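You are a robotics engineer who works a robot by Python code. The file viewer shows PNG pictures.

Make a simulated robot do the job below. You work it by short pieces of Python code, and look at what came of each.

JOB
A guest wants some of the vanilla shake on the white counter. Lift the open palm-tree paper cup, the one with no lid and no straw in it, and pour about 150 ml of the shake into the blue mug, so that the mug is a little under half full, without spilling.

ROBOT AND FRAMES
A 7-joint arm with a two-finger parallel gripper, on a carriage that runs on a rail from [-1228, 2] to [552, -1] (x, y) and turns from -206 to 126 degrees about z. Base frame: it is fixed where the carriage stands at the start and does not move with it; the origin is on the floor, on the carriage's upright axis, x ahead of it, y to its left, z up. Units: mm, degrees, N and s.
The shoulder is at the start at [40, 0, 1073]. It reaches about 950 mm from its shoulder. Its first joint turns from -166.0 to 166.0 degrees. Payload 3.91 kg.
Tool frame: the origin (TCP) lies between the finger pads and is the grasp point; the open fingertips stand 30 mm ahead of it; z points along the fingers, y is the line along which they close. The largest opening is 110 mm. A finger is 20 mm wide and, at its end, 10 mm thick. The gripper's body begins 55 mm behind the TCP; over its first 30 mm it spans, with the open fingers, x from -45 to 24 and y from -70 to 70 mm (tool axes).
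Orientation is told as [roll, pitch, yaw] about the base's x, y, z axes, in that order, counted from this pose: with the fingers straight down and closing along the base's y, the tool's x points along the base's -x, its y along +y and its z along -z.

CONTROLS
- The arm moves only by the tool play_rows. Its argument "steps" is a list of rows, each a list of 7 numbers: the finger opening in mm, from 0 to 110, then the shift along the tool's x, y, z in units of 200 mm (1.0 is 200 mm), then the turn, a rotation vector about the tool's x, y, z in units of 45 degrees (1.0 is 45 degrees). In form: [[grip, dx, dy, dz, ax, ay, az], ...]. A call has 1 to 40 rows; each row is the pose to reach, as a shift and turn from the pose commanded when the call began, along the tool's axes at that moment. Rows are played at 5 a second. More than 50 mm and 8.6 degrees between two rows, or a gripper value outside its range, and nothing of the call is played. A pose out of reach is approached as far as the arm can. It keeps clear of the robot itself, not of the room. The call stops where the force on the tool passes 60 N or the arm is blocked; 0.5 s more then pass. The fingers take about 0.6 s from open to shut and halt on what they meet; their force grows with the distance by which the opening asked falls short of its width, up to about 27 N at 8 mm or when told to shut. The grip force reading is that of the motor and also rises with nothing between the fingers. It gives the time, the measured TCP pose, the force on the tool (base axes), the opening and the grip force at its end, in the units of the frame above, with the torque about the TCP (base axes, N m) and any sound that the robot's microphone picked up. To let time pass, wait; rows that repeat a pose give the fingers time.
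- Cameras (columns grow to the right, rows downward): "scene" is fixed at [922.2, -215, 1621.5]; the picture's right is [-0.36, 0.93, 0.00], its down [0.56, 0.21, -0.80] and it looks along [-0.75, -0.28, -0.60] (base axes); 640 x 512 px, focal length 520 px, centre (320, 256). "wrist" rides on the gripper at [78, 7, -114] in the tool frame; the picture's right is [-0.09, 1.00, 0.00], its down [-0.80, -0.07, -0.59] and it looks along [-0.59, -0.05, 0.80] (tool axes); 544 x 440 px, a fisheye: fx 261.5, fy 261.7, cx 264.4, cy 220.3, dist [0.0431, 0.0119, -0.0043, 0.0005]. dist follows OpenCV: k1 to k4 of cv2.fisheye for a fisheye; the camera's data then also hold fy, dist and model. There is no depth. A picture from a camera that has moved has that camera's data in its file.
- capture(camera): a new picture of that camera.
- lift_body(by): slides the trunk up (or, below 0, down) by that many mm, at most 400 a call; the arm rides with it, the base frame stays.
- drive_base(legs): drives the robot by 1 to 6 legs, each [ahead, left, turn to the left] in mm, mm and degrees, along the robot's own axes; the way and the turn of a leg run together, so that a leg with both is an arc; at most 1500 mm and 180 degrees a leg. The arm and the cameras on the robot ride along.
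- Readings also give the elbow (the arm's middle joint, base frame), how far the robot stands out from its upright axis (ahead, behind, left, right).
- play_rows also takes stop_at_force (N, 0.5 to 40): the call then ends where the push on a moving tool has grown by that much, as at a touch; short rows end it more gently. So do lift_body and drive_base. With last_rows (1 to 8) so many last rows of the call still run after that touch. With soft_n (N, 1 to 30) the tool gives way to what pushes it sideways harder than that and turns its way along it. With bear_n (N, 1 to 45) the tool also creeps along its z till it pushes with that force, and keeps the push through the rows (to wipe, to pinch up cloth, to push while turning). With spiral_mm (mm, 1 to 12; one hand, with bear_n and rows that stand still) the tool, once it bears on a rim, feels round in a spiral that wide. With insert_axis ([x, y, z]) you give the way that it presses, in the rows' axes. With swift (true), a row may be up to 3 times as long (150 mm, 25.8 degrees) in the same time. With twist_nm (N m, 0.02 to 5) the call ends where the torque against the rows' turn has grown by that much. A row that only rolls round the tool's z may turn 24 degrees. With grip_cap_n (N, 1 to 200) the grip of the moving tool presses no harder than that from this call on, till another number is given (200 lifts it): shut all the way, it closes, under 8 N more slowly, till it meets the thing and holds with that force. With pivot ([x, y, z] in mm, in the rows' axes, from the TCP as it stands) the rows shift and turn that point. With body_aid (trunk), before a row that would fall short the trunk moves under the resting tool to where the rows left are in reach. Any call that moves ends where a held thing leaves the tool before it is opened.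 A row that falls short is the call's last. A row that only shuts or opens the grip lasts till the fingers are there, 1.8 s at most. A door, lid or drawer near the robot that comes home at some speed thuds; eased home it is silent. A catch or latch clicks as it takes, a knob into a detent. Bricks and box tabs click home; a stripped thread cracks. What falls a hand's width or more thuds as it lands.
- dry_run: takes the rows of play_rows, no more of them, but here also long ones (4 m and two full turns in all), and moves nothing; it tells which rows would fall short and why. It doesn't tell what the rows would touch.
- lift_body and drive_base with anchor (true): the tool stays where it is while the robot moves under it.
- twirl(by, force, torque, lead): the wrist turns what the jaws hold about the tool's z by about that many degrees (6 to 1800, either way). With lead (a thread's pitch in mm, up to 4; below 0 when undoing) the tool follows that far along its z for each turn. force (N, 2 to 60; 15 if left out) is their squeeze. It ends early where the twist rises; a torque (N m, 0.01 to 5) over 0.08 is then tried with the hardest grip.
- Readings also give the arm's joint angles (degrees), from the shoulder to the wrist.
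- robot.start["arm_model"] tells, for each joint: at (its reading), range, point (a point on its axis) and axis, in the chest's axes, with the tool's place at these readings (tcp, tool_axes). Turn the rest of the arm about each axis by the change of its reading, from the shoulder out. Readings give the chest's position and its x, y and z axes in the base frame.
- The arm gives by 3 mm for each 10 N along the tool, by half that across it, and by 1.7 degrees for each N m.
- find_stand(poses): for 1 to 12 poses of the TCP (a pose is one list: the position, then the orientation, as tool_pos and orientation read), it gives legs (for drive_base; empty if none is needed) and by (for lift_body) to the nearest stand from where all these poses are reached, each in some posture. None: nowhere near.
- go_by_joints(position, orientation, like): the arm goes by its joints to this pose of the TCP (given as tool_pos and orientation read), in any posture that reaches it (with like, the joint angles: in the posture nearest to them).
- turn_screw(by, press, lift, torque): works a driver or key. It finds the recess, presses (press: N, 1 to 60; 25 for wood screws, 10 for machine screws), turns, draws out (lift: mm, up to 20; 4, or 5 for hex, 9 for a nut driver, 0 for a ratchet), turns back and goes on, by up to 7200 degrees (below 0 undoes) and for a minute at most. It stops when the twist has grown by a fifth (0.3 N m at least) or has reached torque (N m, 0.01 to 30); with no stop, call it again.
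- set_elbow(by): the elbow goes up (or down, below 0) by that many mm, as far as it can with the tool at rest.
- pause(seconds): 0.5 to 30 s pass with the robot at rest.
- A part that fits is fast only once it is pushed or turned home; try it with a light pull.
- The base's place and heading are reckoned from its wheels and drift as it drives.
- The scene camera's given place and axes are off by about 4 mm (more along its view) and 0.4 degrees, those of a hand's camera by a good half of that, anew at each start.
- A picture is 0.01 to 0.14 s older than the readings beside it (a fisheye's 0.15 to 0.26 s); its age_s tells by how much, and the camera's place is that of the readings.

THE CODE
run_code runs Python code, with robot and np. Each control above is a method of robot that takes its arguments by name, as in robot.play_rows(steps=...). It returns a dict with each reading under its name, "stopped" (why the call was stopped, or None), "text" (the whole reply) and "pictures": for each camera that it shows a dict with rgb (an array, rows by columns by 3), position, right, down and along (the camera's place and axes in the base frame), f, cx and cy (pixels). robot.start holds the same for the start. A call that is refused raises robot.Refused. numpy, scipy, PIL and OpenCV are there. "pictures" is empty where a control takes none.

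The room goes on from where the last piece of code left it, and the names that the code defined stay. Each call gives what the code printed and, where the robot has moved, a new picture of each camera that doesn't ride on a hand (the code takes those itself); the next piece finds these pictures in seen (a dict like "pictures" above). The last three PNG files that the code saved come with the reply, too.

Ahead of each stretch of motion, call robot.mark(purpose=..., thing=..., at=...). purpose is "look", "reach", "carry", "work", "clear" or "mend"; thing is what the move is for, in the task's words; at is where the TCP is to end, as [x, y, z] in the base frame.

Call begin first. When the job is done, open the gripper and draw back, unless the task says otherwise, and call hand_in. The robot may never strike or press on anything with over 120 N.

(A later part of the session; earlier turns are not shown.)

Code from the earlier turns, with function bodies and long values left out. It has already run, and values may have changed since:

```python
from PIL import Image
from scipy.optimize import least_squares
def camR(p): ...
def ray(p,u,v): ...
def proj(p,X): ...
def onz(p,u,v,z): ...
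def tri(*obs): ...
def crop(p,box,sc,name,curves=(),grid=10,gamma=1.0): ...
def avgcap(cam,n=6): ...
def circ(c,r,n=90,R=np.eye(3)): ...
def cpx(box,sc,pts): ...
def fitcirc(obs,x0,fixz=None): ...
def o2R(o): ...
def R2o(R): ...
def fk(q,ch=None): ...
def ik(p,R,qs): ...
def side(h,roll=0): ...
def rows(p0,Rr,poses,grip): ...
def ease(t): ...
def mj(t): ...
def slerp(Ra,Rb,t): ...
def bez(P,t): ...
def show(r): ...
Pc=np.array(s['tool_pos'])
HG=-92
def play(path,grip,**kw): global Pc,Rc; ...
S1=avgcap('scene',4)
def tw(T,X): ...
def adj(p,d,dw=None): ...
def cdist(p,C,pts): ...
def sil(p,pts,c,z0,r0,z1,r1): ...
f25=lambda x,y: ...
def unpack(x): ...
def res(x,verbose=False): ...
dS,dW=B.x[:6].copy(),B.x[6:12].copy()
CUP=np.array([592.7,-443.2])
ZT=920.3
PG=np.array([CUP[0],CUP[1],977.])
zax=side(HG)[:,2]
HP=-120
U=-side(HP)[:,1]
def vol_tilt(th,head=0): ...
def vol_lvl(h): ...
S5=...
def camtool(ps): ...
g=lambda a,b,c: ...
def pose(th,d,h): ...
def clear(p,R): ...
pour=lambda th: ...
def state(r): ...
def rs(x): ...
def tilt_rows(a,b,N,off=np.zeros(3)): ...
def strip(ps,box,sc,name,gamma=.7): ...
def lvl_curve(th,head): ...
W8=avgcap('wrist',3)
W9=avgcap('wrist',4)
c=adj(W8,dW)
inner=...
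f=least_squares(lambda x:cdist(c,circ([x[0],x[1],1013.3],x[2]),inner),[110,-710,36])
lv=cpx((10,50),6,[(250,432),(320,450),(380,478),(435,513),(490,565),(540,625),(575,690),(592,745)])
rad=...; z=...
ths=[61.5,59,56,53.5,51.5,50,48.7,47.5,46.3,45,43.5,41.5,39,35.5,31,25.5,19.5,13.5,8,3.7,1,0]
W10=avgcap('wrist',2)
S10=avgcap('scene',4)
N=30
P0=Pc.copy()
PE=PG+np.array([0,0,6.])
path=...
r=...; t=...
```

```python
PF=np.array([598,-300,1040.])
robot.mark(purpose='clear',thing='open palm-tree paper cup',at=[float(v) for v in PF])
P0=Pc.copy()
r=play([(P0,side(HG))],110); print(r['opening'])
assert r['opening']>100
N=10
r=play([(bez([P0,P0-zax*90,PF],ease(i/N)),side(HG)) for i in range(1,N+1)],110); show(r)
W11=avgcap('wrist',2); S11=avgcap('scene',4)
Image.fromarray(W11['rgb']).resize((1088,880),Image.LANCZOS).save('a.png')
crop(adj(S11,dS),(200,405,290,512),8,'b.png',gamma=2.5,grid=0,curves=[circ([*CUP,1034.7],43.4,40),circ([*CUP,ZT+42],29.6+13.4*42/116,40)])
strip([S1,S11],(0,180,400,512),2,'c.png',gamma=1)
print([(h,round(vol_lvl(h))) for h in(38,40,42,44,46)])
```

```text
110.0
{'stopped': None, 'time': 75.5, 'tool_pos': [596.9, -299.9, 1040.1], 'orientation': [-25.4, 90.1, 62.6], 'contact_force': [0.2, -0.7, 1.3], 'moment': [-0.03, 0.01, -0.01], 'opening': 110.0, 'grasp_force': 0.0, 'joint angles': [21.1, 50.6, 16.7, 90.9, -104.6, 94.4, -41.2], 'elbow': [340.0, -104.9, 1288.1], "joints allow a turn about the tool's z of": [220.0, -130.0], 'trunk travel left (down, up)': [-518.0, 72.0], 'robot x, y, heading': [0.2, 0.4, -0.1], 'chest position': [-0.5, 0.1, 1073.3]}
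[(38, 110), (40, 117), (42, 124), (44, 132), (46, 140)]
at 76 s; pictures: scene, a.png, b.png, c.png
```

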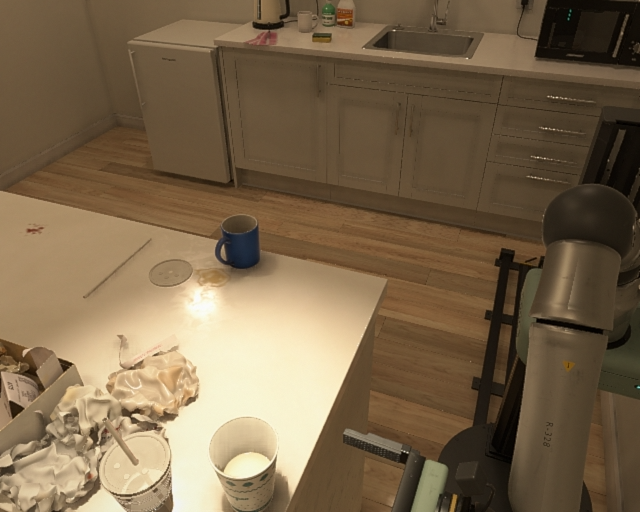

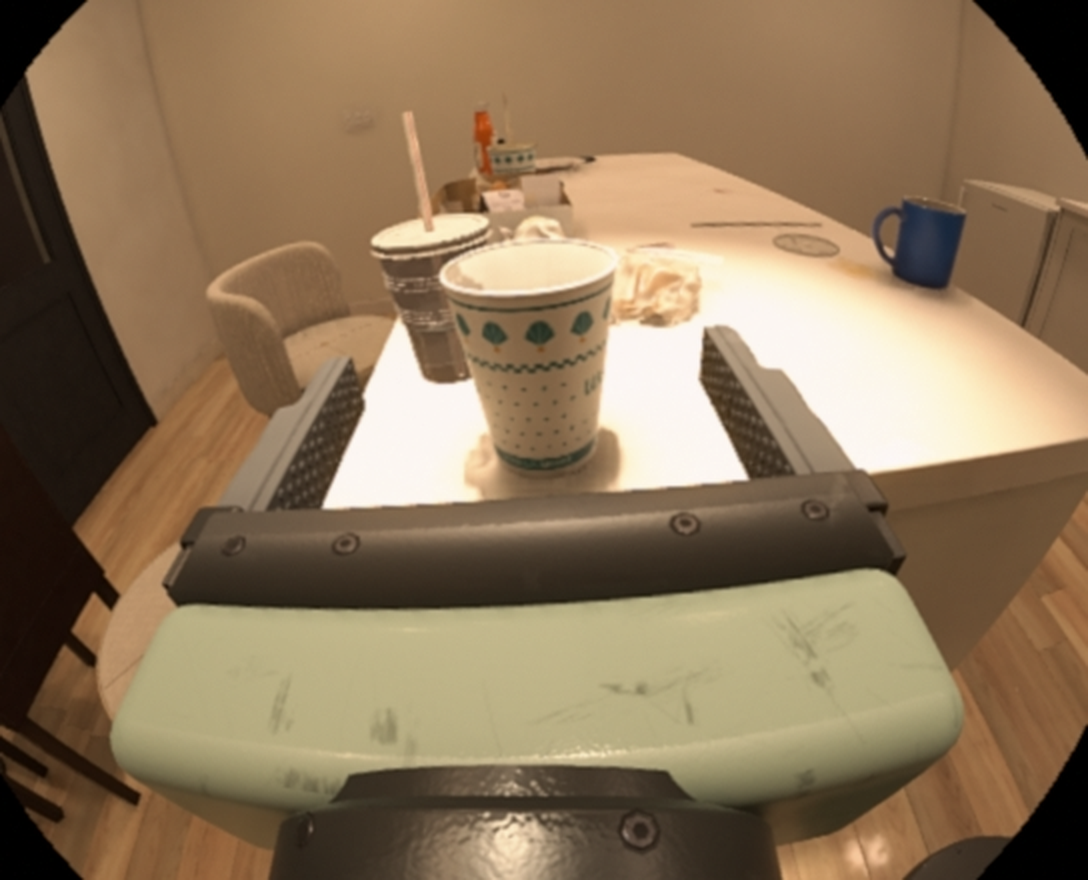

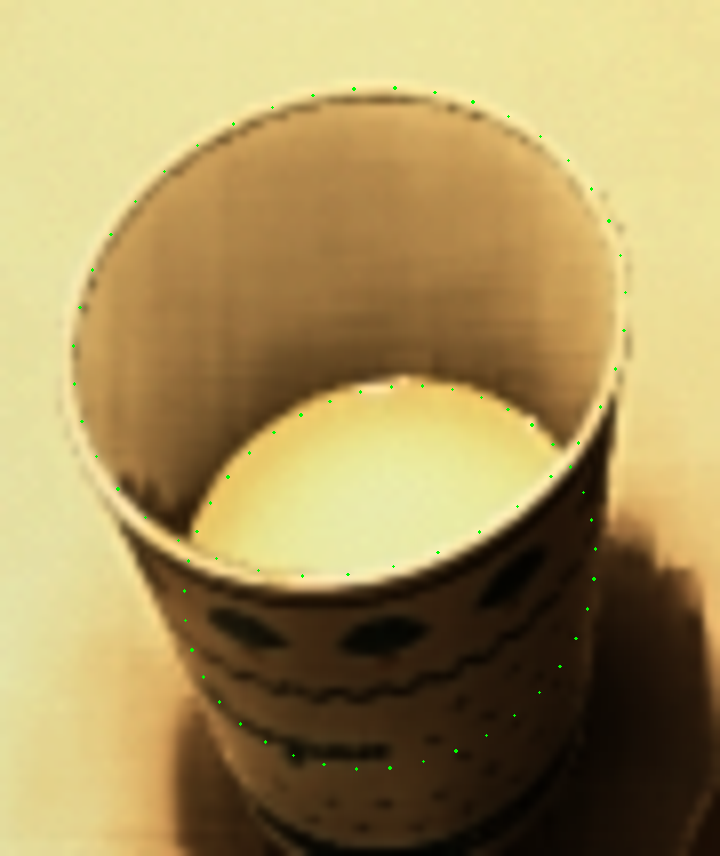

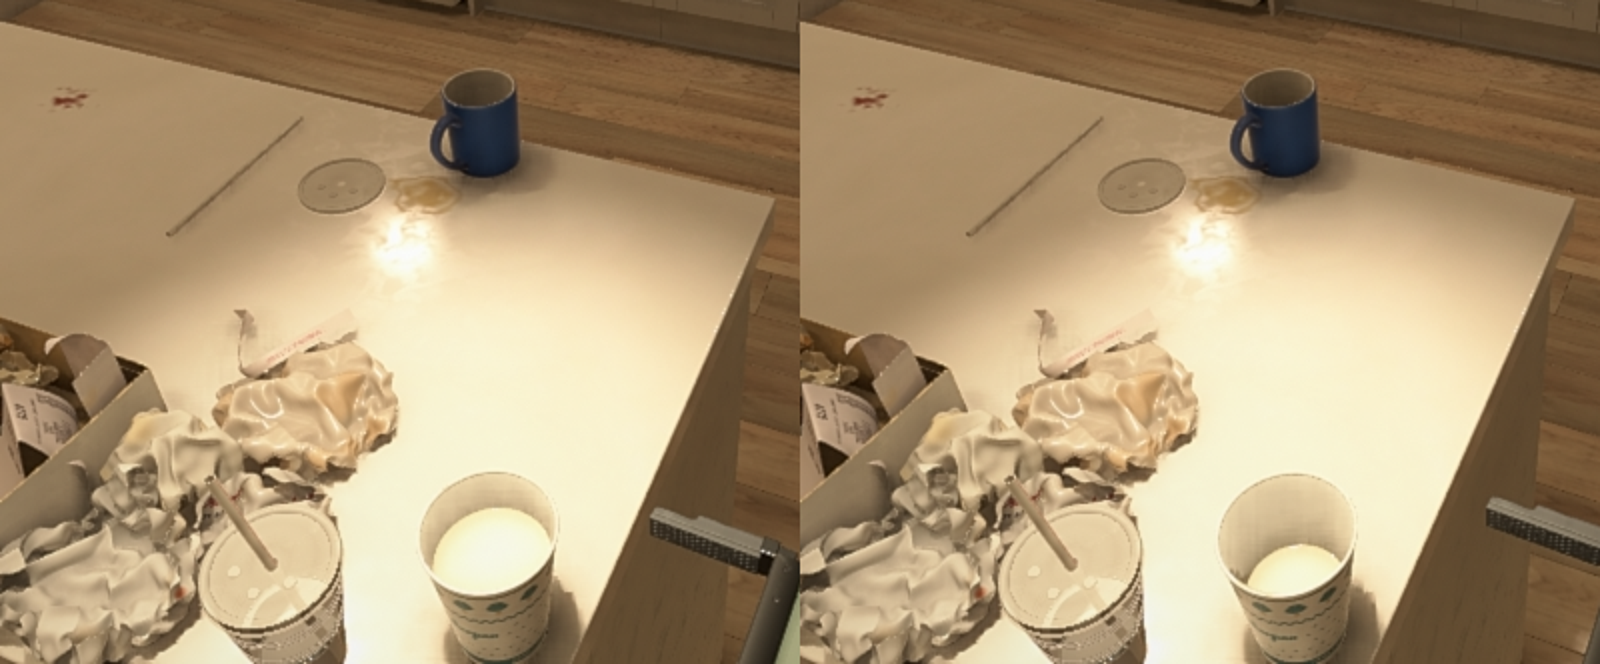

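Request:
hand_in()

```text
Handed in.
```

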